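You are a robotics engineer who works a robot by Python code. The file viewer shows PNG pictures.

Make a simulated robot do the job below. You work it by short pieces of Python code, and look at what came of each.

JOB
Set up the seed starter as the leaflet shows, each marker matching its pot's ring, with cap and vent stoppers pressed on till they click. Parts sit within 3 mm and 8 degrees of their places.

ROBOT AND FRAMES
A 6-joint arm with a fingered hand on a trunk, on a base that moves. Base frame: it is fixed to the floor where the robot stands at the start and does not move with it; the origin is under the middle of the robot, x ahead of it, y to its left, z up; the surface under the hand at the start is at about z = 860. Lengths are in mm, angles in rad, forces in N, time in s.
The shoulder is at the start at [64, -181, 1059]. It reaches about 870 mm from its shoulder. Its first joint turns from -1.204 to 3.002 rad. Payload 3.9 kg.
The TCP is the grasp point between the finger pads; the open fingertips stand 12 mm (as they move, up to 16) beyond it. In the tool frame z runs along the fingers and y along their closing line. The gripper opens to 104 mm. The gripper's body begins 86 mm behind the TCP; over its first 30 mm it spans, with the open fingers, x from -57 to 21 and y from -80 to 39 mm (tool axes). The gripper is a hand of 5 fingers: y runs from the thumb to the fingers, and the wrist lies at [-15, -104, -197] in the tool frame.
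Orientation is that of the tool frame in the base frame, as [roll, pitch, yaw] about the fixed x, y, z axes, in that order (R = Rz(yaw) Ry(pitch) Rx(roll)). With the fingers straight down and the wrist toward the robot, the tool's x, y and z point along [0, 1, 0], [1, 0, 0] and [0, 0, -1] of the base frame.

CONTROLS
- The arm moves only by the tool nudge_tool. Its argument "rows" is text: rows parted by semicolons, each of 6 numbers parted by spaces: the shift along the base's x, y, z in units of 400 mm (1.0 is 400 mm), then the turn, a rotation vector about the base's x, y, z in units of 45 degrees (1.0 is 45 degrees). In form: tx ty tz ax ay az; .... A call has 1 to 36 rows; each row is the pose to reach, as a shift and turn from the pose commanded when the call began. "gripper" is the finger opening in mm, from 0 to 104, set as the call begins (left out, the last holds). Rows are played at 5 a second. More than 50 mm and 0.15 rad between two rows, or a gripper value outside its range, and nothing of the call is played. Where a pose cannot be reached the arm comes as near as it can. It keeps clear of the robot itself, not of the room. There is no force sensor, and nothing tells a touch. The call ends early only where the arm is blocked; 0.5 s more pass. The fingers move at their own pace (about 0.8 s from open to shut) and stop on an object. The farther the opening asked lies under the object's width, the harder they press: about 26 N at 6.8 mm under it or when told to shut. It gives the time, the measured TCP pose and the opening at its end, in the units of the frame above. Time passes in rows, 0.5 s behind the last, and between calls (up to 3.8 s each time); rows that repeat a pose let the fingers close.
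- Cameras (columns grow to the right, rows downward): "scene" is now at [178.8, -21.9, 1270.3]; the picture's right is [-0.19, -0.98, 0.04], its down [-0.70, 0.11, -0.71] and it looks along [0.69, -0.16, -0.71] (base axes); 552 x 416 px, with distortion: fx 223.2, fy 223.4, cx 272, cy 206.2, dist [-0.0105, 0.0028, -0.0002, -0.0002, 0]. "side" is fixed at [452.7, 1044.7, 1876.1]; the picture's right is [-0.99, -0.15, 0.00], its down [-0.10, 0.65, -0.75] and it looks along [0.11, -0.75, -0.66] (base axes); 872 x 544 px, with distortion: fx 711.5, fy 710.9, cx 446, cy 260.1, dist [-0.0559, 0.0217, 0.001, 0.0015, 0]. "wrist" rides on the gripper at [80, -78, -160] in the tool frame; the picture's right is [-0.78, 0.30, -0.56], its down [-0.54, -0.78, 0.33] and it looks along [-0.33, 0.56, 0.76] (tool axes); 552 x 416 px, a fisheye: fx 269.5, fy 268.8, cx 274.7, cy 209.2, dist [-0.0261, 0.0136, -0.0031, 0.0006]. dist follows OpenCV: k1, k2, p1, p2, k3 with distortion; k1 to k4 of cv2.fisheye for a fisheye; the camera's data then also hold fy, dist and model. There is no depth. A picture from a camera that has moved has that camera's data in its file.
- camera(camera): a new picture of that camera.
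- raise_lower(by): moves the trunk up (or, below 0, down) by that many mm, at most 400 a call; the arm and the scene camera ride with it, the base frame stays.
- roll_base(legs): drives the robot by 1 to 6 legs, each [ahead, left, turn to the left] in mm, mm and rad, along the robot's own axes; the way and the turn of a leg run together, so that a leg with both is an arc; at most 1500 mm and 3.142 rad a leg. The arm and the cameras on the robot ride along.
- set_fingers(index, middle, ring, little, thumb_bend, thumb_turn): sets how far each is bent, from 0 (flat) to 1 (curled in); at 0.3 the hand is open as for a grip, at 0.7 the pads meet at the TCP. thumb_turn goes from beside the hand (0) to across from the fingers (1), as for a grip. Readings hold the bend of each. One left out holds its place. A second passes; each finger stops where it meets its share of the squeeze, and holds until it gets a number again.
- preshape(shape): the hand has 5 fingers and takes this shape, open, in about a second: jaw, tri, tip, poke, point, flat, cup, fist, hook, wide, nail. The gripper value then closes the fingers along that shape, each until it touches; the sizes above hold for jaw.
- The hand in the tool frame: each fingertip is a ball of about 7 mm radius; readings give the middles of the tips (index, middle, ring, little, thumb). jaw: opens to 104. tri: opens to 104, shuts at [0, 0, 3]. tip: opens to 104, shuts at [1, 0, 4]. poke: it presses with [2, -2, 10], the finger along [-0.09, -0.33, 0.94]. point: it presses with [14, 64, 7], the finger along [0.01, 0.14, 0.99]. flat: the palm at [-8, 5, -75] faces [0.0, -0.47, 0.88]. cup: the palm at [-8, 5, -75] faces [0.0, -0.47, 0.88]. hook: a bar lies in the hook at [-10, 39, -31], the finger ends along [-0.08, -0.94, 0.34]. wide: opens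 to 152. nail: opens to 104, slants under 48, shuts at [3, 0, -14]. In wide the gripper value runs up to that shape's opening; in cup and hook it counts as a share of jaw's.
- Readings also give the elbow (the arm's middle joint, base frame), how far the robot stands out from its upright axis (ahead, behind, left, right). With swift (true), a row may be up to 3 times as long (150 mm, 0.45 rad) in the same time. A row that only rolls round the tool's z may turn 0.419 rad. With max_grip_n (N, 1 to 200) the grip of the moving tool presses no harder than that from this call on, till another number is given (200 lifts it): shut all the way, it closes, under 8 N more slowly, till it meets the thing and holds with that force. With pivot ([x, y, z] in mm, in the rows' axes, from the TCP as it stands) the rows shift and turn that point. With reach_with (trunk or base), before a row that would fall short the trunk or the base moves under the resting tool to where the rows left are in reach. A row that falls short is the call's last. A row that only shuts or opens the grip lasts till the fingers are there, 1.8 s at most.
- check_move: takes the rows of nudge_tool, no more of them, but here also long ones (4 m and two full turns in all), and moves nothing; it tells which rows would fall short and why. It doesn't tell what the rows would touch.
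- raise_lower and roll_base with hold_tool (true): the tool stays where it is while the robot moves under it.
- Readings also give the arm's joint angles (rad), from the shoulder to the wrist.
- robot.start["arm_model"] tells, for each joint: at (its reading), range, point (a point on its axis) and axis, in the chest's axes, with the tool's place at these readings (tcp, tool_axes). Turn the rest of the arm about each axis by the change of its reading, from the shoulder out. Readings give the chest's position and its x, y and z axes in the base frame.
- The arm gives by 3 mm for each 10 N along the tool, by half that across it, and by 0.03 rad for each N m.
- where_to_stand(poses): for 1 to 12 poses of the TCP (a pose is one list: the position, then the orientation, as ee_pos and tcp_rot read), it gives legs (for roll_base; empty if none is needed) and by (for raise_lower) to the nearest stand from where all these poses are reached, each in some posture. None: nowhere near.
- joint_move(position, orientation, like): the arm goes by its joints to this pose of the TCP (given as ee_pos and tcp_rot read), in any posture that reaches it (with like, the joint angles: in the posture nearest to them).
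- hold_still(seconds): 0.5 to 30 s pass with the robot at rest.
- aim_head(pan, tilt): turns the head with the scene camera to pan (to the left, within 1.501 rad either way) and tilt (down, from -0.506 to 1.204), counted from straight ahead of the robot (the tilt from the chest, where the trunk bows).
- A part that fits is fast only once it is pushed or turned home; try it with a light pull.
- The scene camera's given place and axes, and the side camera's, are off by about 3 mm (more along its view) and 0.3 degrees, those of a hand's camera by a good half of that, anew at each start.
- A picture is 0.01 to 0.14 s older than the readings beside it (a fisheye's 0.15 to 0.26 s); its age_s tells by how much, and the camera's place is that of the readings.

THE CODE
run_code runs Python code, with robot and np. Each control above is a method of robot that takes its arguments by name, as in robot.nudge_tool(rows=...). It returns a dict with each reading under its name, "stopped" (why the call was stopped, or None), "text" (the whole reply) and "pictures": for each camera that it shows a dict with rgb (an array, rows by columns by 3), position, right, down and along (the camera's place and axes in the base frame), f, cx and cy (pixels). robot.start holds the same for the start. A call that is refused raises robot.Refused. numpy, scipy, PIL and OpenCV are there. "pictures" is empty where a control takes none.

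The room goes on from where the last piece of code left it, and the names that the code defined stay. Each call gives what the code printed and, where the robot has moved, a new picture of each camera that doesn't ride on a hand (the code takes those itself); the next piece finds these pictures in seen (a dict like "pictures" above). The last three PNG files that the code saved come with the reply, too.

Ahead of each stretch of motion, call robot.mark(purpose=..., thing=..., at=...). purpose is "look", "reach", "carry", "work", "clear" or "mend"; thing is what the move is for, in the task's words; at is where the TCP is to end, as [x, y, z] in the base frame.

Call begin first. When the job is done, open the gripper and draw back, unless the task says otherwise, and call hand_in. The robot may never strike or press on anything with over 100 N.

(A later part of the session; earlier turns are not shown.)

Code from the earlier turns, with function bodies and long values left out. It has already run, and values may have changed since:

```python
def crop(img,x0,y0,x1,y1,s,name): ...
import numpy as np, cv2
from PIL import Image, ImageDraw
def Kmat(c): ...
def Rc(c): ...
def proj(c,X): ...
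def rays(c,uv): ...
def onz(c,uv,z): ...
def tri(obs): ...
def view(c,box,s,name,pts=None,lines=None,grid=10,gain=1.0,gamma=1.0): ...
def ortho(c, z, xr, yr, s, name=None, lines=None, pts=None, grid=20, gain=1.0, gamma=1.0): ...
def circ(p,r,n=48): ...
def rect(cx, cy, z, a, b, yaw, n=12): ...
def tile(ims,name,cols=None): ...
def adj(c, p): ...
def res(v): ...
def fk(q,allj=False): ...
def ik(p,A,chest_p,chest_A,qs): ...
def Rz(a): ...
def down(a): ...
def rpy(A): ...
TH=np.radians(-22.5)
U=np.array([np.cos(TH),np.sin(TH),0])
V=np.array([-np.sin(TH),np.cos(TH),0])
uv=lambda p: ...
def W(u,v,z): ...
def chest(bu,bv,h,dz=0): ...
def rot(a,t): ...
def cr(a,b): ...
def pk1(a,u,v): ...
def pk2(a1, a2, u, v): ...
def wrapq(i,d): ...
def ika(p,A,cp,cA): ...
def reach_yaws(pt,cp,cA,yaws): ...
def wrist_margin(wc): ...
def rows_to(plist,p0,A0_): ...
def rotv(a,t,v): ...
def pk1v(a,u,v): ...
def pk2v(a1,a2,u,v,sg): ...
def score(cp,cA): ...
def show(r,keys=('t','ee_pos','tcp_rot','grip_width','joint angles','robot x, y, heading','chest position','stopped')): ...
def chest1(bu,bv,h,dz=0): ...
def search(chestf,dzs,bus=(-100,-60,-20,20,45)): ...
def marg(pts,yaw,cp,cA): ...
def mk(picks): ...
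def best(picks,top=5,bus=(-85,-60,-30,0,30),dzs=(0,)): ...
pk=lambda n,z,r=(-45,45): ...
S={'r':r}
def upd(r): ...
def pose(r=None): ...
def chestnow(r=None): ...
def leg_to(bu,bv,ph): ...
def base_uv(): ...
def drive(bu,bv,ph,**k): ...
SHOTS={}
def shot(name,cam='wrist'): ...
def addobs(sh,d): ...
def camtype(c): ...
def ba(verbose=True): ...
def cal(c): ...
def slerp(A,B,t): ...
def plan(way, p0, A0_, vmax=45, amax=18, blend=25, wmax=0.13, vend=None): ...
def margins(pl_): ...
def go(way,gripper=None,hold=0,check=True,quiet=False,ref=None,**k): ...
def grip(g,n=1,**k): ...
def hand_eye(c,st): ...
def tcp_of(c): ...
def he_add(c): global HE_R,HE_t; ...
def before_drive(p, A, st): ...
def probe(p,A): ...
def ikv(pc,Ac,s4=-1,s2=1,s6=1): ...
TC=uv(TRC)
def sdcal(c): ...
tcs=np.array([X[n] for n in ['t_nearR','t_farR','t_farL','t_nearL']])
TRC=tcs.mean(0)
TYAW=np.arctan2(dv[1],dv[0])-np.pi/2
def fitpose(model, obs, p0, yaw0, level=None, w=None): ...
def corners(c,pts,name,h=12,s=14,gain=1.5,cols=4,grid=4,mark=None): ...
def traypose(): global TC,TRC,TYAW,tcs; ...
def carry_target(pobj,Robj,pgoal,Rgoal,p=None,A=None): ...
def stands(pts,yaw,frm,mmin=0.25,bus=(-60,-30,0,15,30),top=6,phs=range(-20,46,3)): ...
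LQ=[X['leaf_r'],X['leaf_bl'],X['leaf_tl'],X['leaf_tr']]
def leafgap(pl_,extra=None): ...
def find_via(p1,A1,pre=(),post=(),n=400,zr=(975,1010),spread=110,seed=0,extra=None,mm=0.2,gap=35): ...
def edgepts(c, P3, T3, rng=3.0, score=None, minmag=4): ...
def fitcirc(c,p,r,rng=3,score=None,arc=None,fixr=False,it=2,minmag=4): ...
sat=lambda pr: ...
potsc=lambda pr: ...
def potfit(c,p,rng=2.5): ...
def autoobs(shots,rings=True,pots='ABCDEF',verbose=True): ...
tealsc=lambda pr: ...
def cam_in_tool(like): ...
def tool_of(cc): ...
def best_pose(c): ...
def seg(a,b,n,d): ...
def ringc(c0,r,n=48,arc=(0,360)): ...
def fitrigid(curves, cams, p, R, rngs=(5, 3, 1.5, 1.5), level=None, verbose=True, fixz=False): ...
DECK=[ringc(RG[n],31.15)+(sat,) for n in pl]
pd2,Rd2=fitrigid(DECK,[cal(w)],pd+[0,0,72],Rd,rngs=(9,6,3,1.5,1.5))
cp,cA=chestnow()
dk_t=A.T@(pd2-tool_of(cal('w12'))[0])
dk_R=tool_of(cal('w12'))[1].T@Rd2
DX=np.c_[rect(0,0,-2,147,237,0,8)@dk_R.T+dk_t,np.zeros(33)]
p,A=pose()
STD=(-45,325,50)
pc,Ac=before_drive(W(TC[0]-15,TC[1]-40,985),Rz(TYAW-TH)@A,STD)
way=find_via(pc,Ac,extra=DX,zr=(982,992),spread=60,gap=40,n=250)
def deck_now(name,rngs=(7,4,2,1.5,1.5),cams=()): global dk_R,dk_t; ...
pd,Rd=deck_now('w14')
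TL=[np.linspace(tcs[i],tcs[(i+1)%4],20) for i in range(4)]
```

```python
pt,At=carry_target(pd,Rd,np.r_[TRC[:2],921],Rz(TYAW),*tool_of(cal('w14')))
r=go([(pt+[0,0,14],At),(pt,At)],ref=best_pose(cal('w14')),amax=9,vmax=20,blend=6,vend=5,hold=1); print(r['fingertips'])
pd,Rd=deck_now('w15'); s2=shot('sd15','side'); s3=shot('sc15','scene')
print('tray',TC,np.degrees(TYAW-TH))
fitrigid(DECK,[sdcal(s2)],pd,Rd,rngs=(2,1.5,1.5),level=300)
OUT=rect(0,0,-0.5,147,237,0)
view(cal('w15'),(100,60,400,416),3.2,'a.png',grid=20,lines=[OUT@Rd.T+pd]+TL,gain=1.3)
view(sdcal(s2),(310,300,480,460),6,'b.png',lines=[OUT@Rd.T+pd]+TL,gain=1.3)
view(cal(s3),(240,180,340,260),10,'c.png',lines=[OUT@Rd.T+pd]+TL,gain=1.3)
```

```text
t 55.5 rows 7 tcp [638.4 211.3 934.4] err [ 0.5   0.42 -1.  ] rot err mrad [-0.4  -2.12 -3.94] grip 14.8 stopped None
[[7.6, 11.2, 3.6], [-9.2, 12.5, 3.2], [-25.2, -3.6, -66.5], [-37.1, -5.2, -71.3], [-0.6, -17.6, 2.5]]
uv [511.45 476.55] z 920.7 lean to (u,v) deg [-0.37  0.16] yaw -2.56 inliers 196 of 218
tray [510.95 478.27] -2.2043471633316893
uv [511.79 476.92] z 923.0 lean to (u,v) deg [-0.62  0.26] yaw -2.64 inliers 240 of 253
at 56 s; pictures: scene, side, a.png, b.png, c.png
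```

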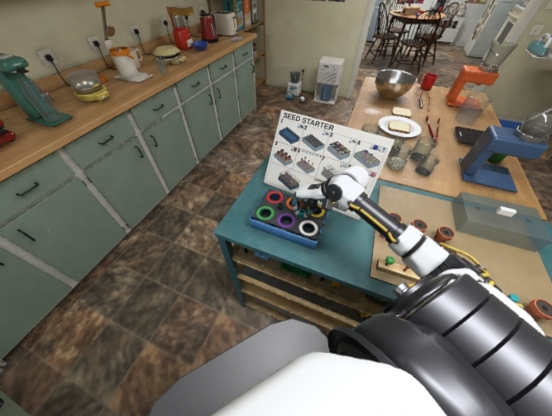

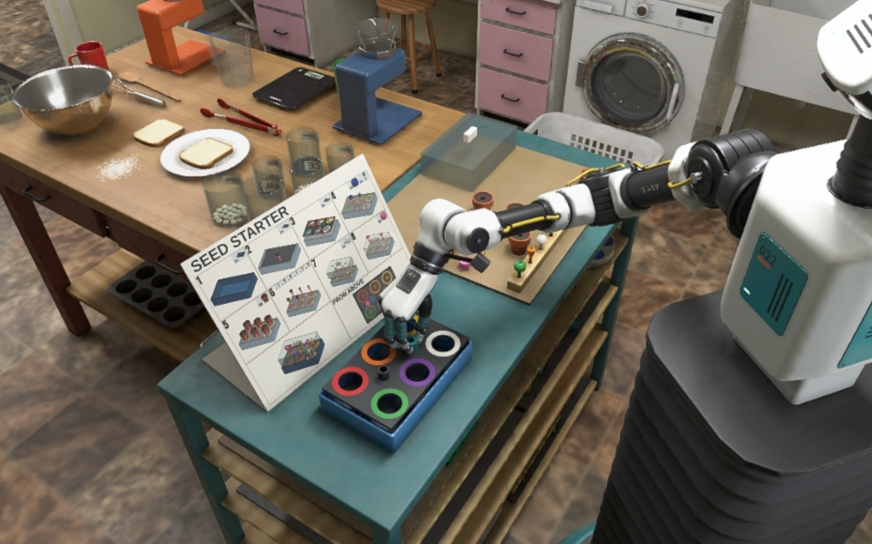

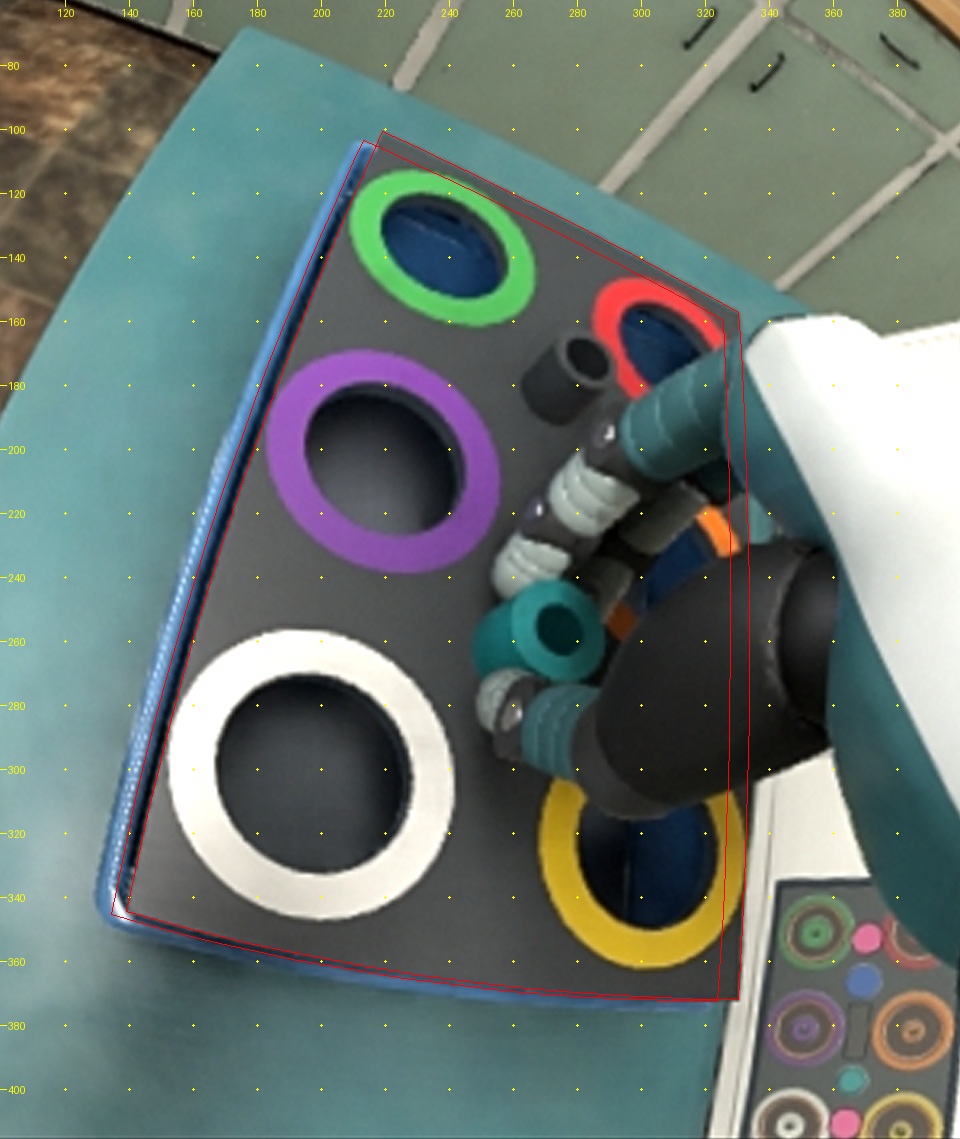

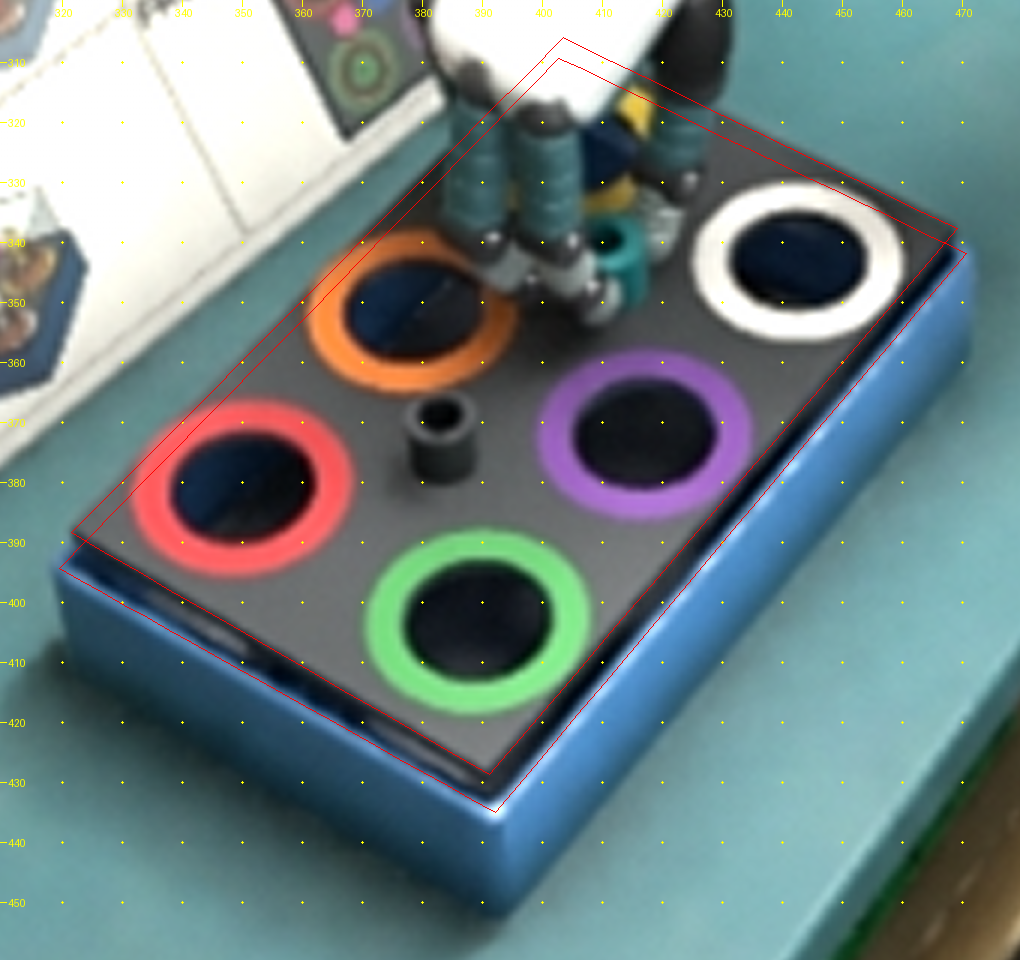

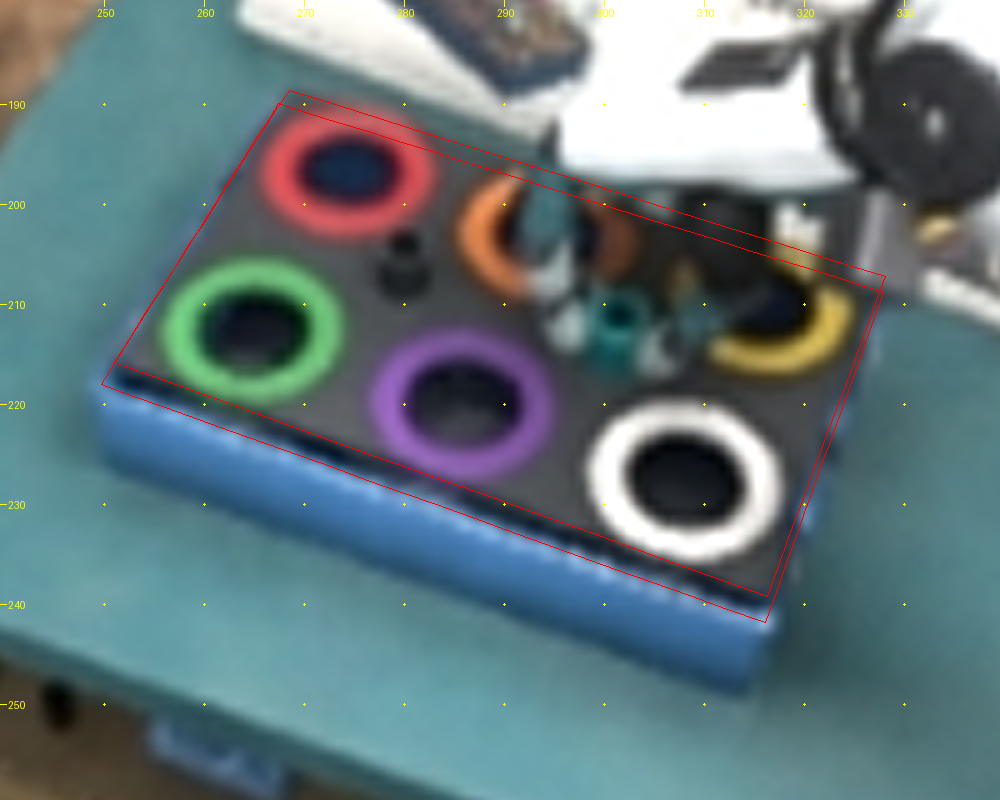

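```python
c=cal('w15'); print(uv(c['position']),c['position'][2])
def profile(c,z,a,d,s,wd=6):
    # colour along direction d (tray frame) from point a (tray frame), on the plane z
    Rt=Rz(TYAW); d=np.array(d,float); t=np.array([-d[1],d[0]]); out=0
    for k in np.linspace(-wd,wd,9):
        Q=np.array(a)+np.outer(s,d)+k*t; Q=np.c_[Q,np.zeros(len(Q))]@Rt.T+[TRC[0],TRC[1],z]; u=proj(c,Q).astype(np.float32)
        out=out+cv2.remap(c['rgb'].astype(np.float32),u[None,:,0],u[None,:,1],cv2.INTER_CUBIC)[0]
    return out/9
def plot_profiles(items,name,s=np.arange(-10,10,0.1)):
    Wd=400;H=260; ims=[]
    for lab,c,z,a,d in items:
        pr=profile(c,z,a,d,s); im=Image.new('RGB',(Wd,H),(255,255,255)); dr=ImageDraw.Draw(im)
        for k in range(int(s[0]),int(s[-1])+1):
            x=(k-s[0])/(s[-1]-s[0])*Wd; dr.line([x,0,x,H],fill=(150,150,150) if k%5==0 else (230,230,230)); dr.text((x-4,H-12),str(k) if k%2==0 else '',fill=0)
        for k,col in enumerate([(255,0,0),(0,160,0),(0,0,255)]): dr.line([((x-s[0])/(s[-1]-s[0])*Wd,H-15-v*0.95) for x,v in zip(s,pr[:,k])],fill=col)
        dr.text((3,3),lab,fill=0); ims.append(im)
    tile(ims,name,3)
plot_profiles([('near v=-100 (0 = 76 from centre)',c,910,(-76,-100),(-1,0)),('near v=-40',c,910,(-76,-40),(-1,0)),('near v=+100',c,910,(-76,100),(-1,0)),
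 ('right u=-55 (0 = 121)',c,910,(-55,-121),(0,-1)),('right u=0',c,910,(0,-121),(0,-1)),('right u=50',c,910,(50,-121),(0,-1)),
 ('w7 near v=100',cal('w7'),910,(-76,100),(-1,0)),('w7 left u=-55',cal('w7'),910,(-55,121),(0,1)),('w7 far v=80',cal('w7'),910,(76,80),(1,0))],'a.png')
view(c,(120,320,170,370),16,'b.png',grid=5,gain=1.5)
print(uv(cal('w7')['position']))
```

```text
[424.05 364.05] 1094.1827009062235
[443.61 572.36]
at 56 s; pictures: a.png, b.png
```

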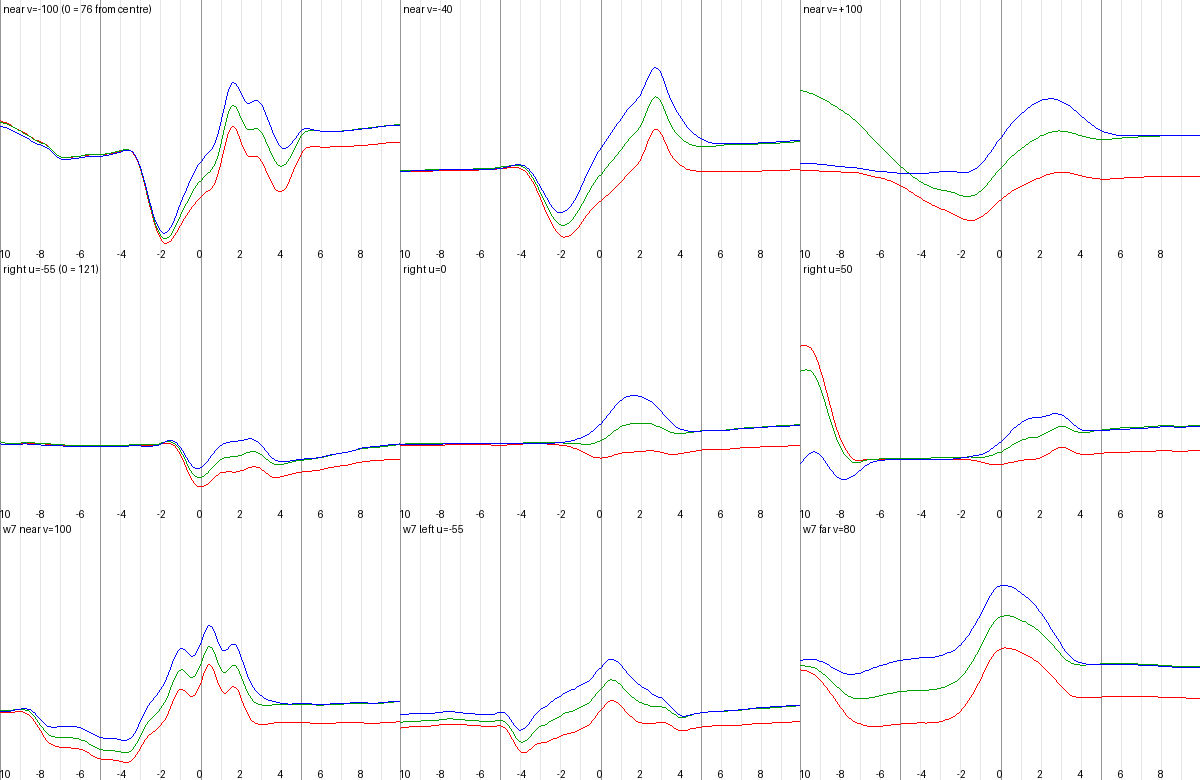

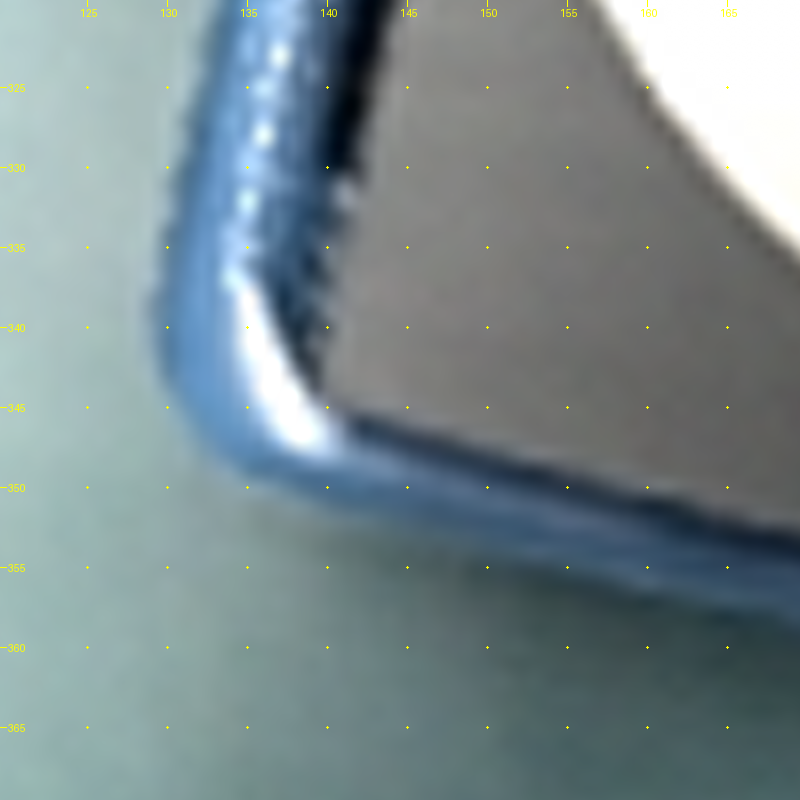

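```python
goal=pd+U*-1.5+V*1.1; goal[2]=917
pt,At=carry_target(pd,Rd,goal,Rz(TYAW))
r=go([(pt,At),(pt-[0,0,17],At)],amax=3,vmax=5,blend=1,vend=3,hold=1); print(r['fingertips'])
pd,Rd=deck_now('w16'); s2=shot('sd16','side'); s3=shot('sc16','scene')
fitrigid(DECK,[sdcal(s2)],pd,Rd,rngs=(2,1.5,1.5))
view(cal('w16'),(100,60,400,416),3.2,'a.png',grid=20,gain=1.3)
view(sdcal(s2),(310,300,480,460),6,'b.png',gain=1.3)
```

```text
t 57.1 rows 7 tcp [636.5 211.4 925.8] err [-1.21 -1.32 12.21] rot err mrad [-3.35 -6.13  4.61] grip 16.5 stopped None
[[8.1, 11.7, 3.3], [-8.1, 13.6, 3.0], [-25.2, -3.6, -66.5], [-37.1, -5.2, -71.3], [0.1, -16.9, 1.7]]
uv [510.08 478.  ] z 910.3 lean to (u,v) deg [0.15 3.26] yaw -2.05 inliers 189 of 211
uv [511.18 476.4 ] z 909.4 lean to (u,v) deg [0.28 3.6 ] yaw -2.4 inliers 231 of 253
at 57 s; pictures: scene, side, a.png, b.png
```

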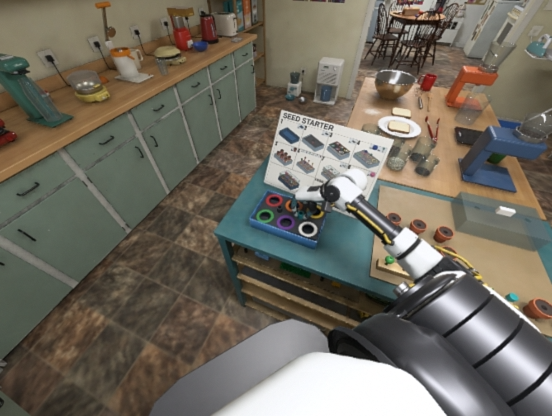

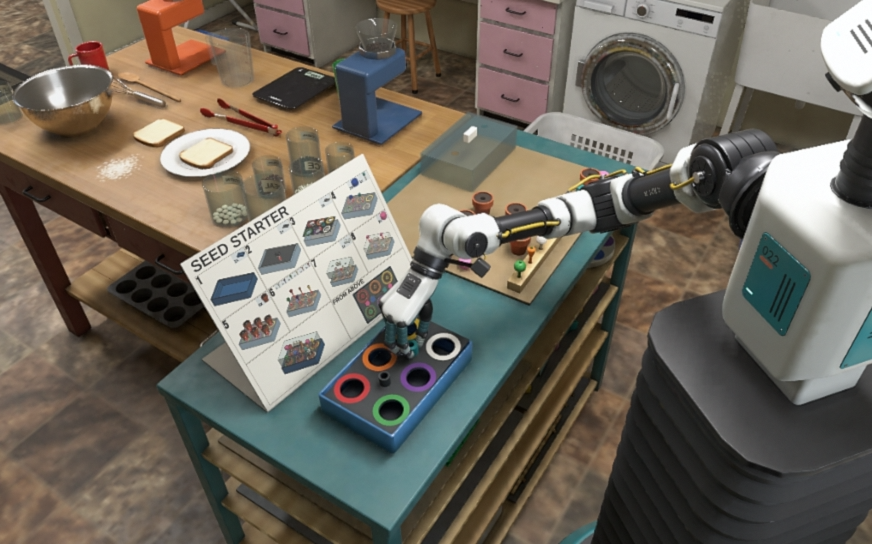

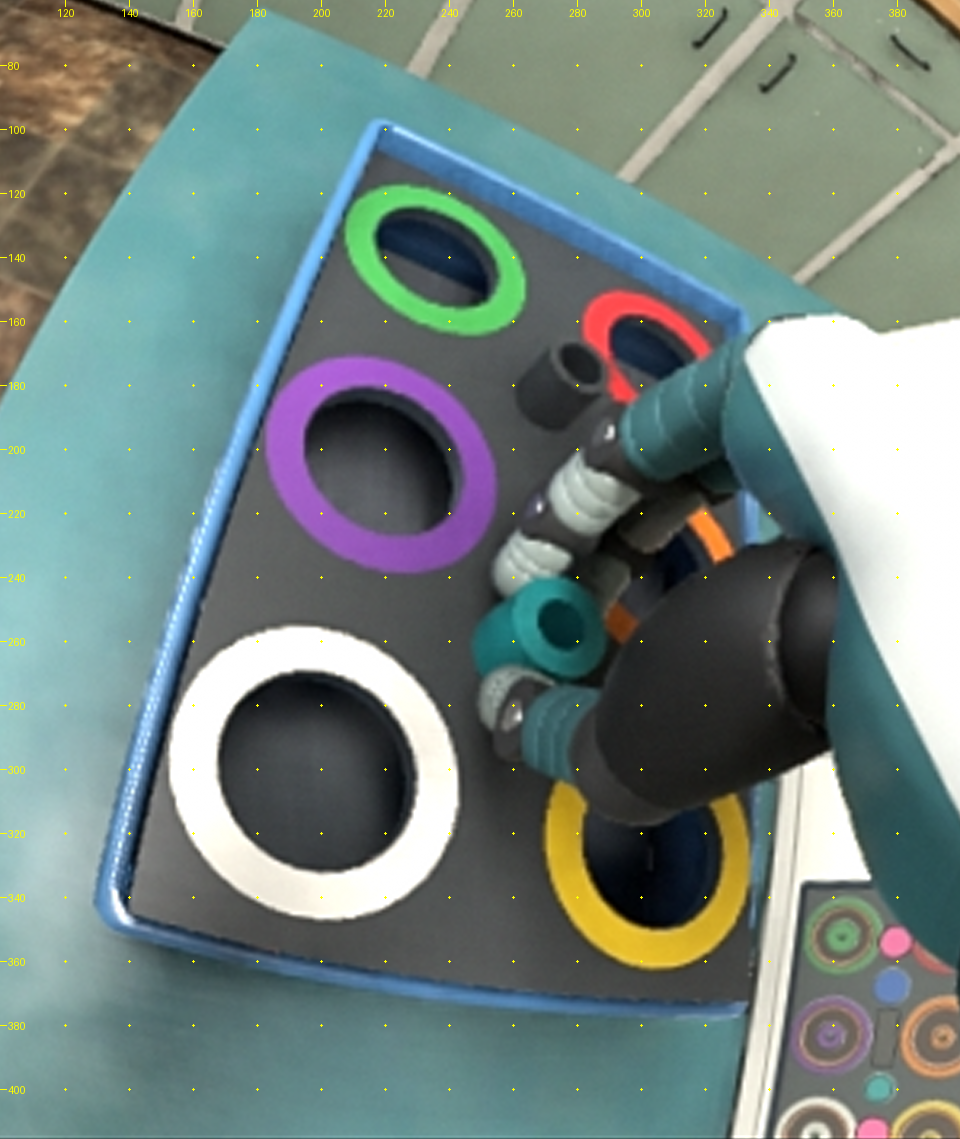

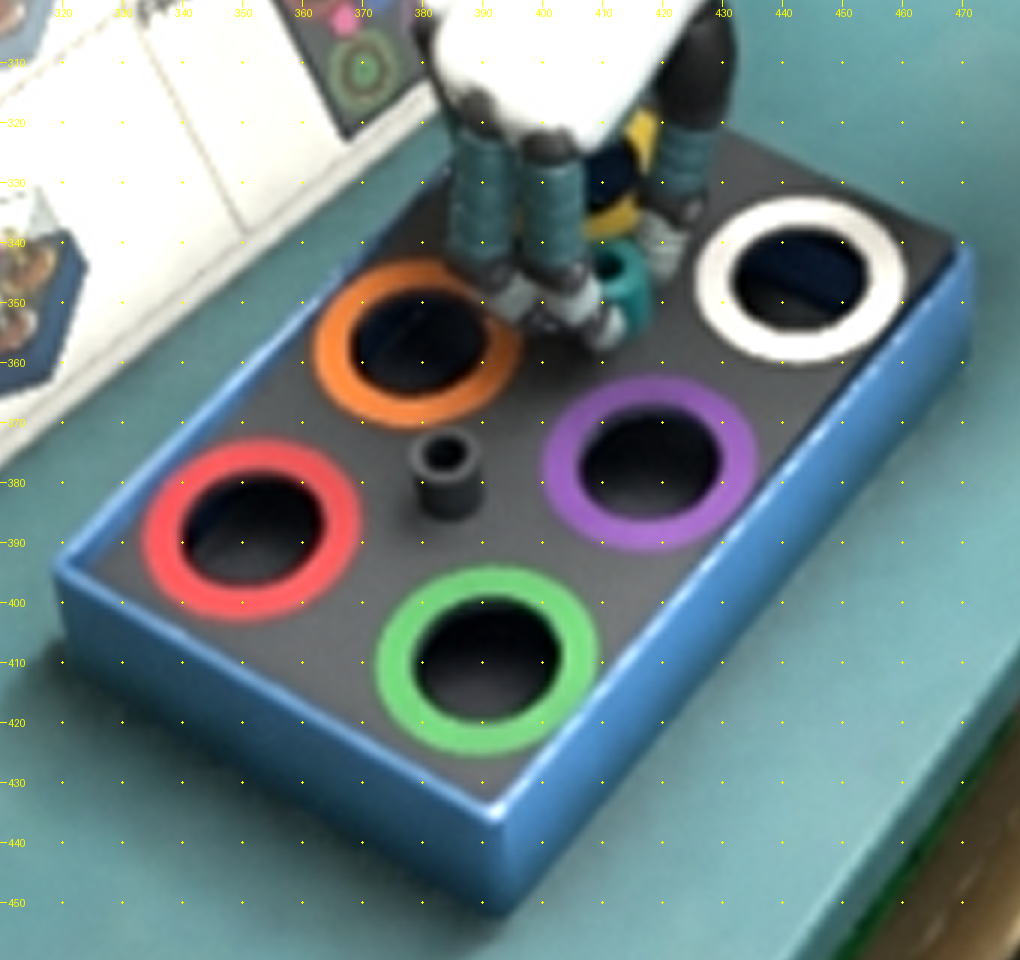

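```python
c=cal('w16')
plot_profiles([('near v=-100 (0 = 76 from centre)',c,910,(-76,-100),(-1,0)),('near v=0',c,910,(-76,0),(-1,0)),('near v=+100',c,910,(-76,100),(-1,0)),
 ('right u=-55 (0 = 121)',c,910,(-55,-121),(0,-1)),('right u=0',c,910,(0,-121),(0,-1)),('right u=50',c,910,(50,-121),(0,-1)),
 ('far v=-100',c,910,(76,-100),(1,0)),('left u=-40',c,910,(-40,121),(0,1)),('far v=-60',c,910,(76,-60),(1,0))],'a.png')
tile([view(c,(122,322,162,362),14,None,grid=5,gain=1.5),view(c,(305,345,345,385),14,None,grid=5,gain=1.5)],'b.png')
```

```text
at 57 s; pictures: a.png, b.png
```

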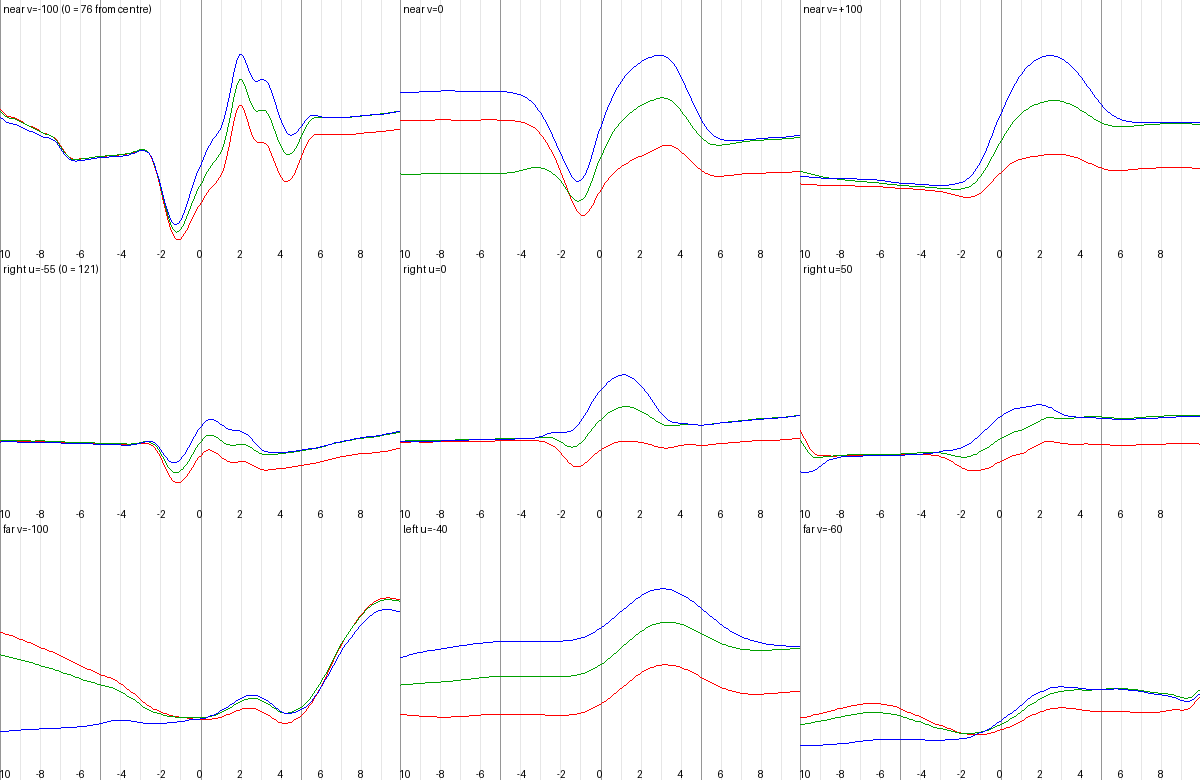

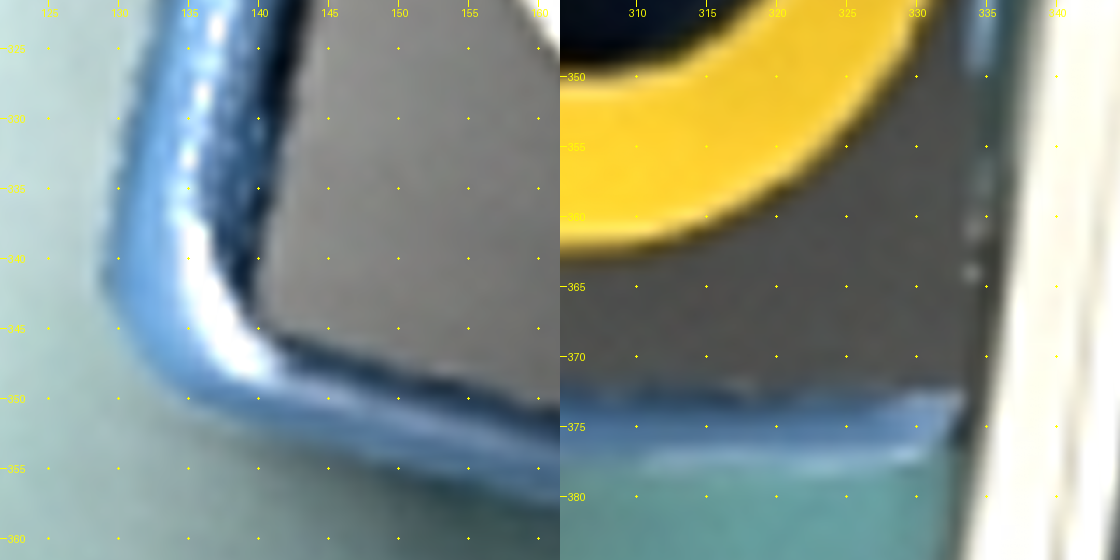

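```python
def rel(ds,gripper=None,quiet=False,**k):
    # rows as plain shifts (mm) from the commanded pose
    p0,A=pose(); rows='; '.join(' '.join('%.5f'%v for v in np.r_[np.array(d[:3])/400,(np.array(d[3:]) if len(d)>3 else np.zeros(3))/(np.pi/4)]) for d in ds)
    if gripper is not None: k['gripper']=gripper
    r=upd(robot.nudge_tool(rows=rows,**k)); p,_=pose()
    if not quiet: print('t',r['t'],'moved uv',uv(p-p0),'dz',round(p[2]-p0[2],1),'z',p[2],'grip',r['grip_width'],r['stopped'])
    return r
Z=np.array([0,0,1.])
robot.mark(purpose='mend',thing='ring deck',at=[float(v) for v in W(TC[0],TC[1]-40,916)])
sft=U*-0.9+V*2.0
r=rel([Z*7,Z*13,Z*13+sft,Z*13+sft,Z*10+sft,Z*7+sft,Z*4+sft,Z*3+sft]); print(r['fingertips'])
pd,Rd=deck_now('w17'); s2=shot('sd17','side')
fitrigid(DECK,[sdcal(s2)],pd,Rd,rngs=(2,1.5,1.5))
view(cal('w17'),(100,60,400,416),3.2,'a.png',grid=20,gain=1.3)
view(sdcal(s2),(310,300,480,460),6,'b.png',gain=1.3)
```

```text
t 59.0 moved uv [-0.22  1.32] dz -6.9 z 918.9 grip 16.5 None
[[8.7, 12.3, 3.2], [-8.0, 14.2, 4.1], [-25.2, -3.6, -66.5], [-37.1, -5.2, -71.3], [0.1, -16.9, 1.7]]
uv [509.03 479.73] z 901.1 lean to (u,v) deg [0.08 0.75] yaw -2.08 inliers 185 of 214
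uv [510.71 478.92] z 903.5 lean to (u,v) deg [0.17 0.81] yaw -2.32 inliers 216 of 238
at 59 s; pictures: scene, side, a.png, b.png
```

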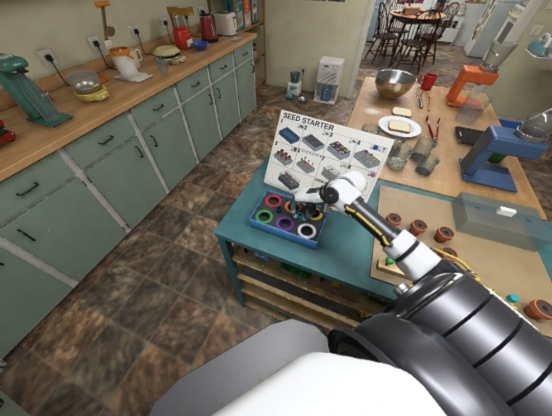

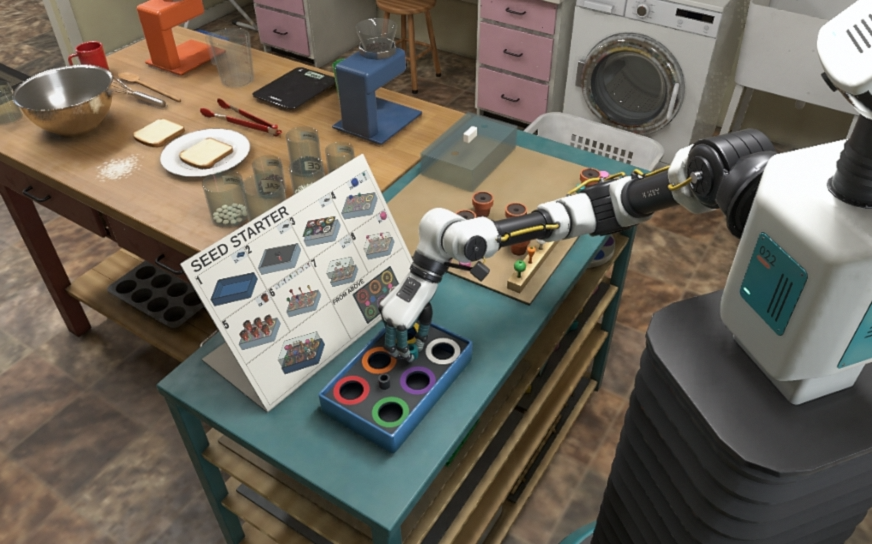

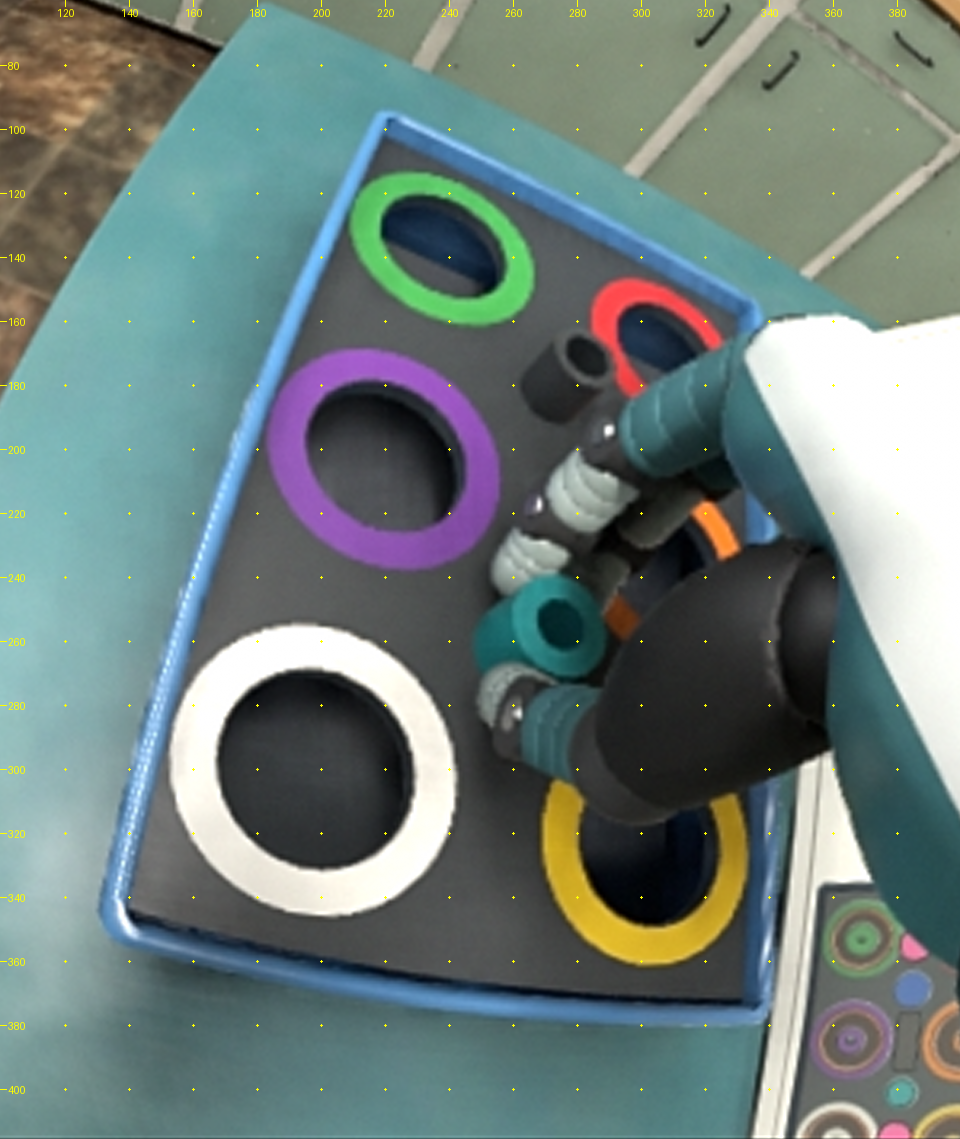

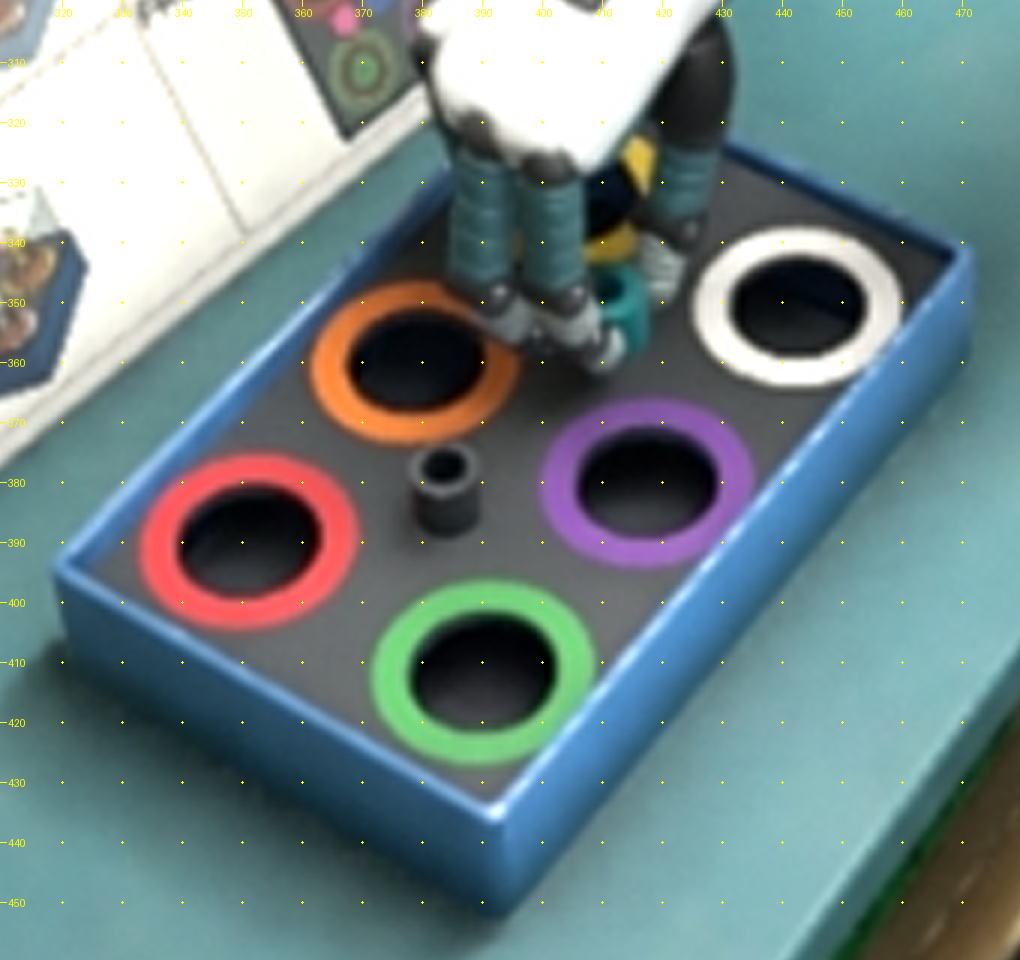

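```python
p,A=pose()
robot.mark(purpose='clear',thing='ring deck',at=[float(p[0]),float(p[1]),985])
rel([-Z*2],gripper=38)
p,A=pose()
r=go([(p+Z*30,A),(W(TC[0]-8,TC[1]-35,985),down(TH+np.radians(45)))],amax=14,blend=12)
w=shot('w18'); he_add(w); s2=shot('sd18','side'); s3=shot('sc18','scene')
pd,Rd=fitrigid(DECK,[cal(w)],np.r_[TRC[:2],901],Rz(TYAW),rngs=(4,2,1.5,1.5))
fitrigid(DECK,[sdcal(s2)],pd,Rd,rngs=(2,1.5,1.5))
view(cal('w18'),(60,80,400,416),3.2,'a.png',grid=20,gain=1.3,pts=tcs)
view(sdcal(s2),(340,250,480,440),6,'b.png',gain=1.3)
print(S['r']['fingertips'],S['r']['grip_width'])
```

```text
t 59.7 moved uv [-0.91 -0.16] dz -3.6 z 915.3 grip 24.6 None
t 62.0 rows 8 tcp [635.2 217.3 985.9] err [0.9  0.24 0.9 ] rot err mrad [ 0.7   0.93 -5.5 ] grip 37.1 stopped None
uv [509.91 480.21] z 902.1 lean to (u,v) deg [ 0.05 -0.06] yaw -2.14 inliers 242 of 265
uv [510.52 479.2 ] z 902.4 lean to (u,v) deg [-0.01  0.16] yaw -2.26 inliers 257 of 273
[[8.9, 25.7, 3.6], [-7.5, 25.8, 4.0], [-24.5, -6.9, -54.6], [-35.8, -8.2, -61.4], [0.5, -27.4, 2.3]] 37.1
at 62 s; pictures: scene, side, a.png, b.png
```

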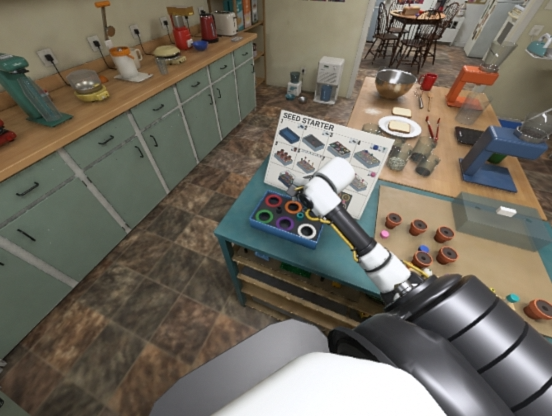

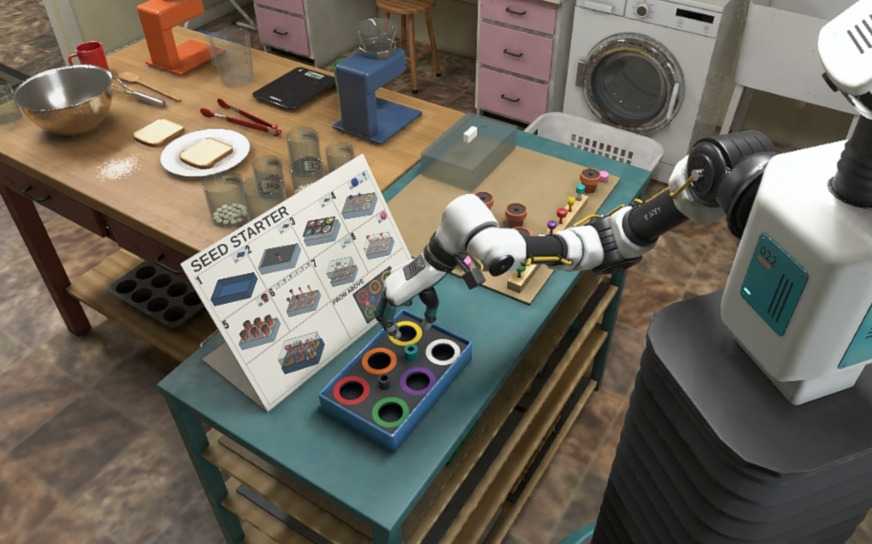

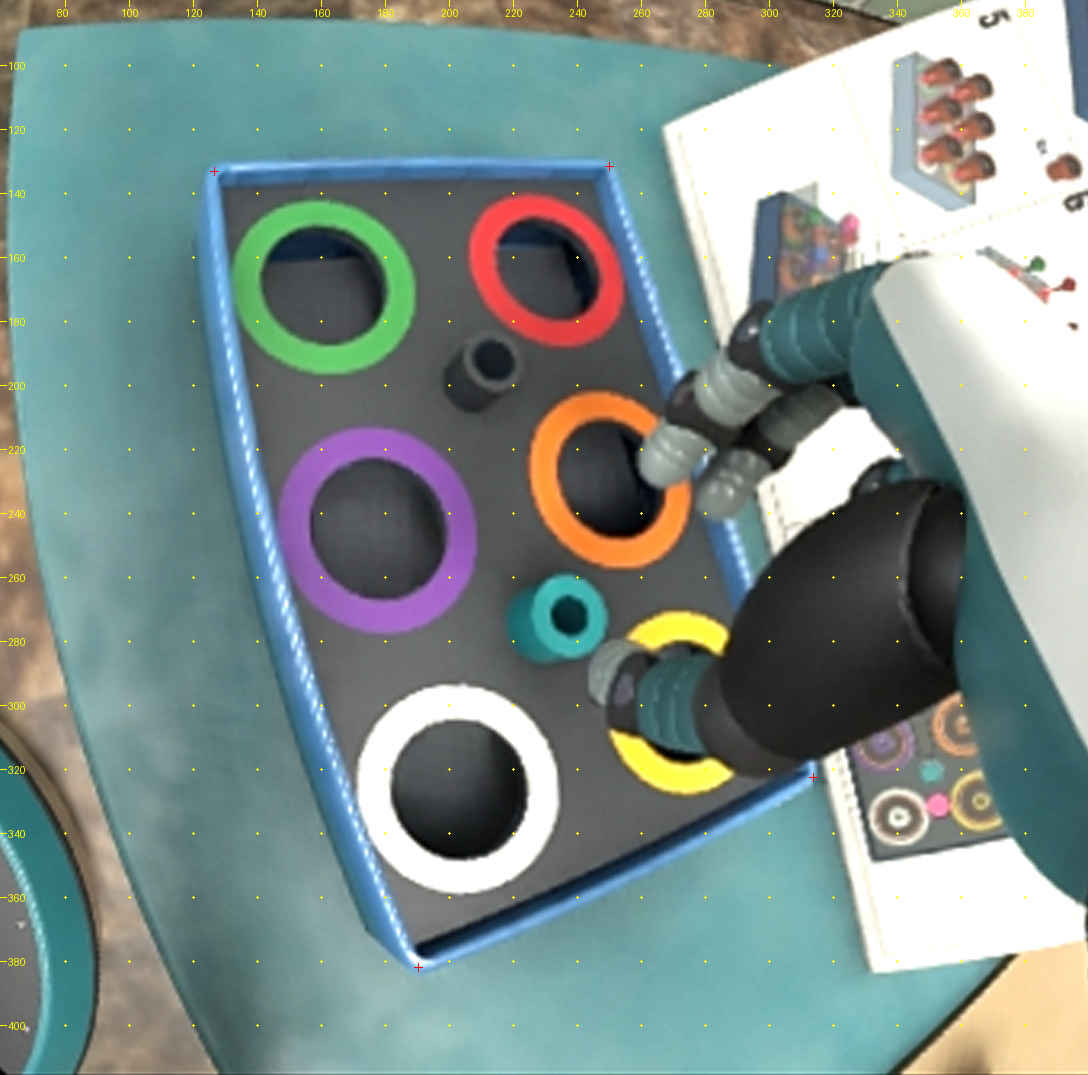

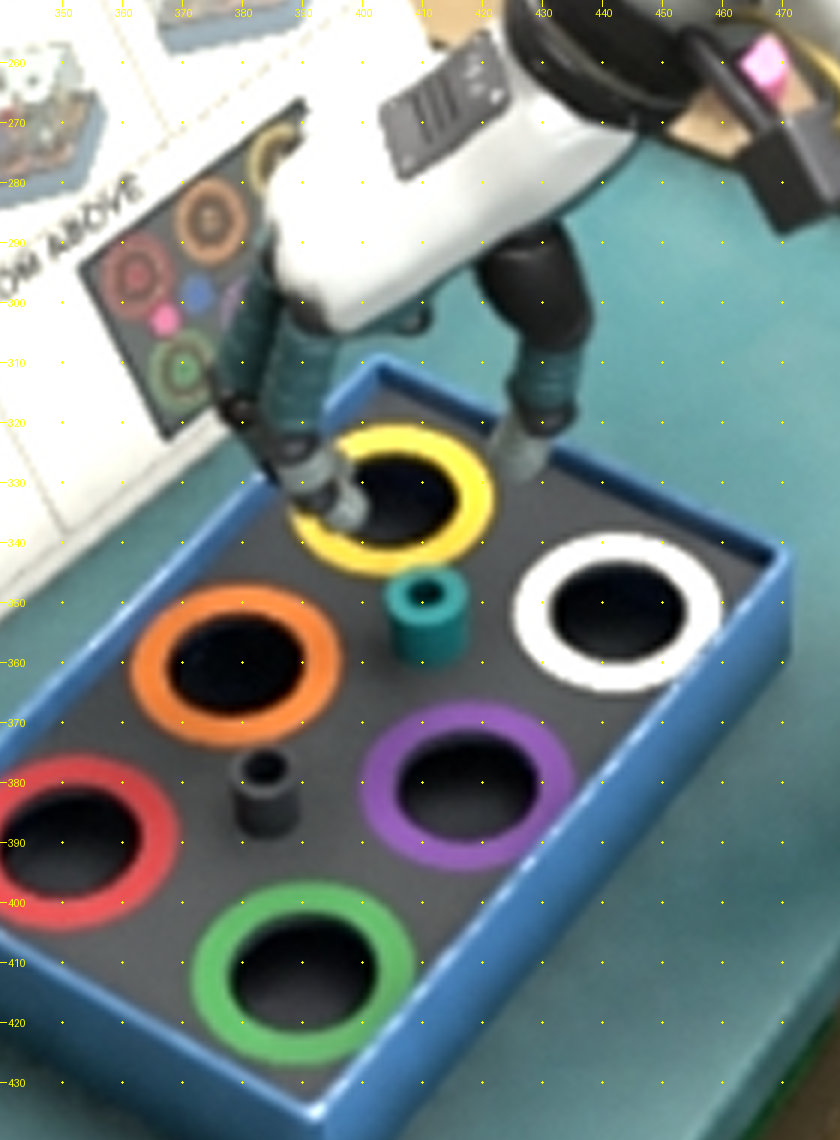

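```python
DP=(pd+np.r_[W(510.52,479.2,902.4)])/2; DR=Rz(TH+np.radians(-2.2)); print(uv(DP),DP)
k=cam_in_tool(SHOTS['w18'])
def onx(c,u,x):
    v=rays(c,u)[0]; return c['position']+v*(x-c['position'][0])/v[0]
for n,u,x in [('idx DIP',(272.5,206.5),17),('idx PIP',(293,182),18),('thumb IP',(254.5,295),9)]: print(n,onx(k,u,x))
def sph_lines(cs,c):
    L=[]
    for q in cs:
        d=q[:3]-c['position']; d/=np.linalg.norm(d); a=np.cross(d,[0,0,1.]); a/=np.linalg.norm(a); b=np.cross(d,a); t=np.linspace(0,2*np.pi,24)
        L.append(q[:3]+q[3]*(np.outer(np.cos(t),a)+np.outer(np.sin(t),b)))
    return L
FM=np.array([[8.9,25.7,3.6,7],[9,35,-12,8],[9.5,43,-34,9],[10,32,-76,10],[-7.5,25.8,4,7],[-8,37,-13,8],[-10,47,-36,9],[0.5,-27.4,2.3,7.5],[0,-37,-18,9],[0,-38,-48,11.5],[0,-31,-80,16]])
pv,Av=tool_of(cal('w18')); FW=np.c_[FM[:,:3]@Av.T+pv,FM[:,3]]
view(cal('w18'),(230,150,380,330),6,'a.png',lines=sph_lines(FW,cal('w18')),gain=1.2)
view(sdcal(s2),(370,270,450,350),12,'b.png',lines=sph_lines(FW,sdcal(s2)),gain=1.4)
```

```text
[510.21 479.7 ] [654.95 247.94 902.25]
idx DIP [ 17.    30.69 -10.81]
idx PIP [ 18.    43.06 -31.2 ]
thumb IP [  9.   -35.46 -15.85]
at 62 s; pictures: a.png, b.png
```

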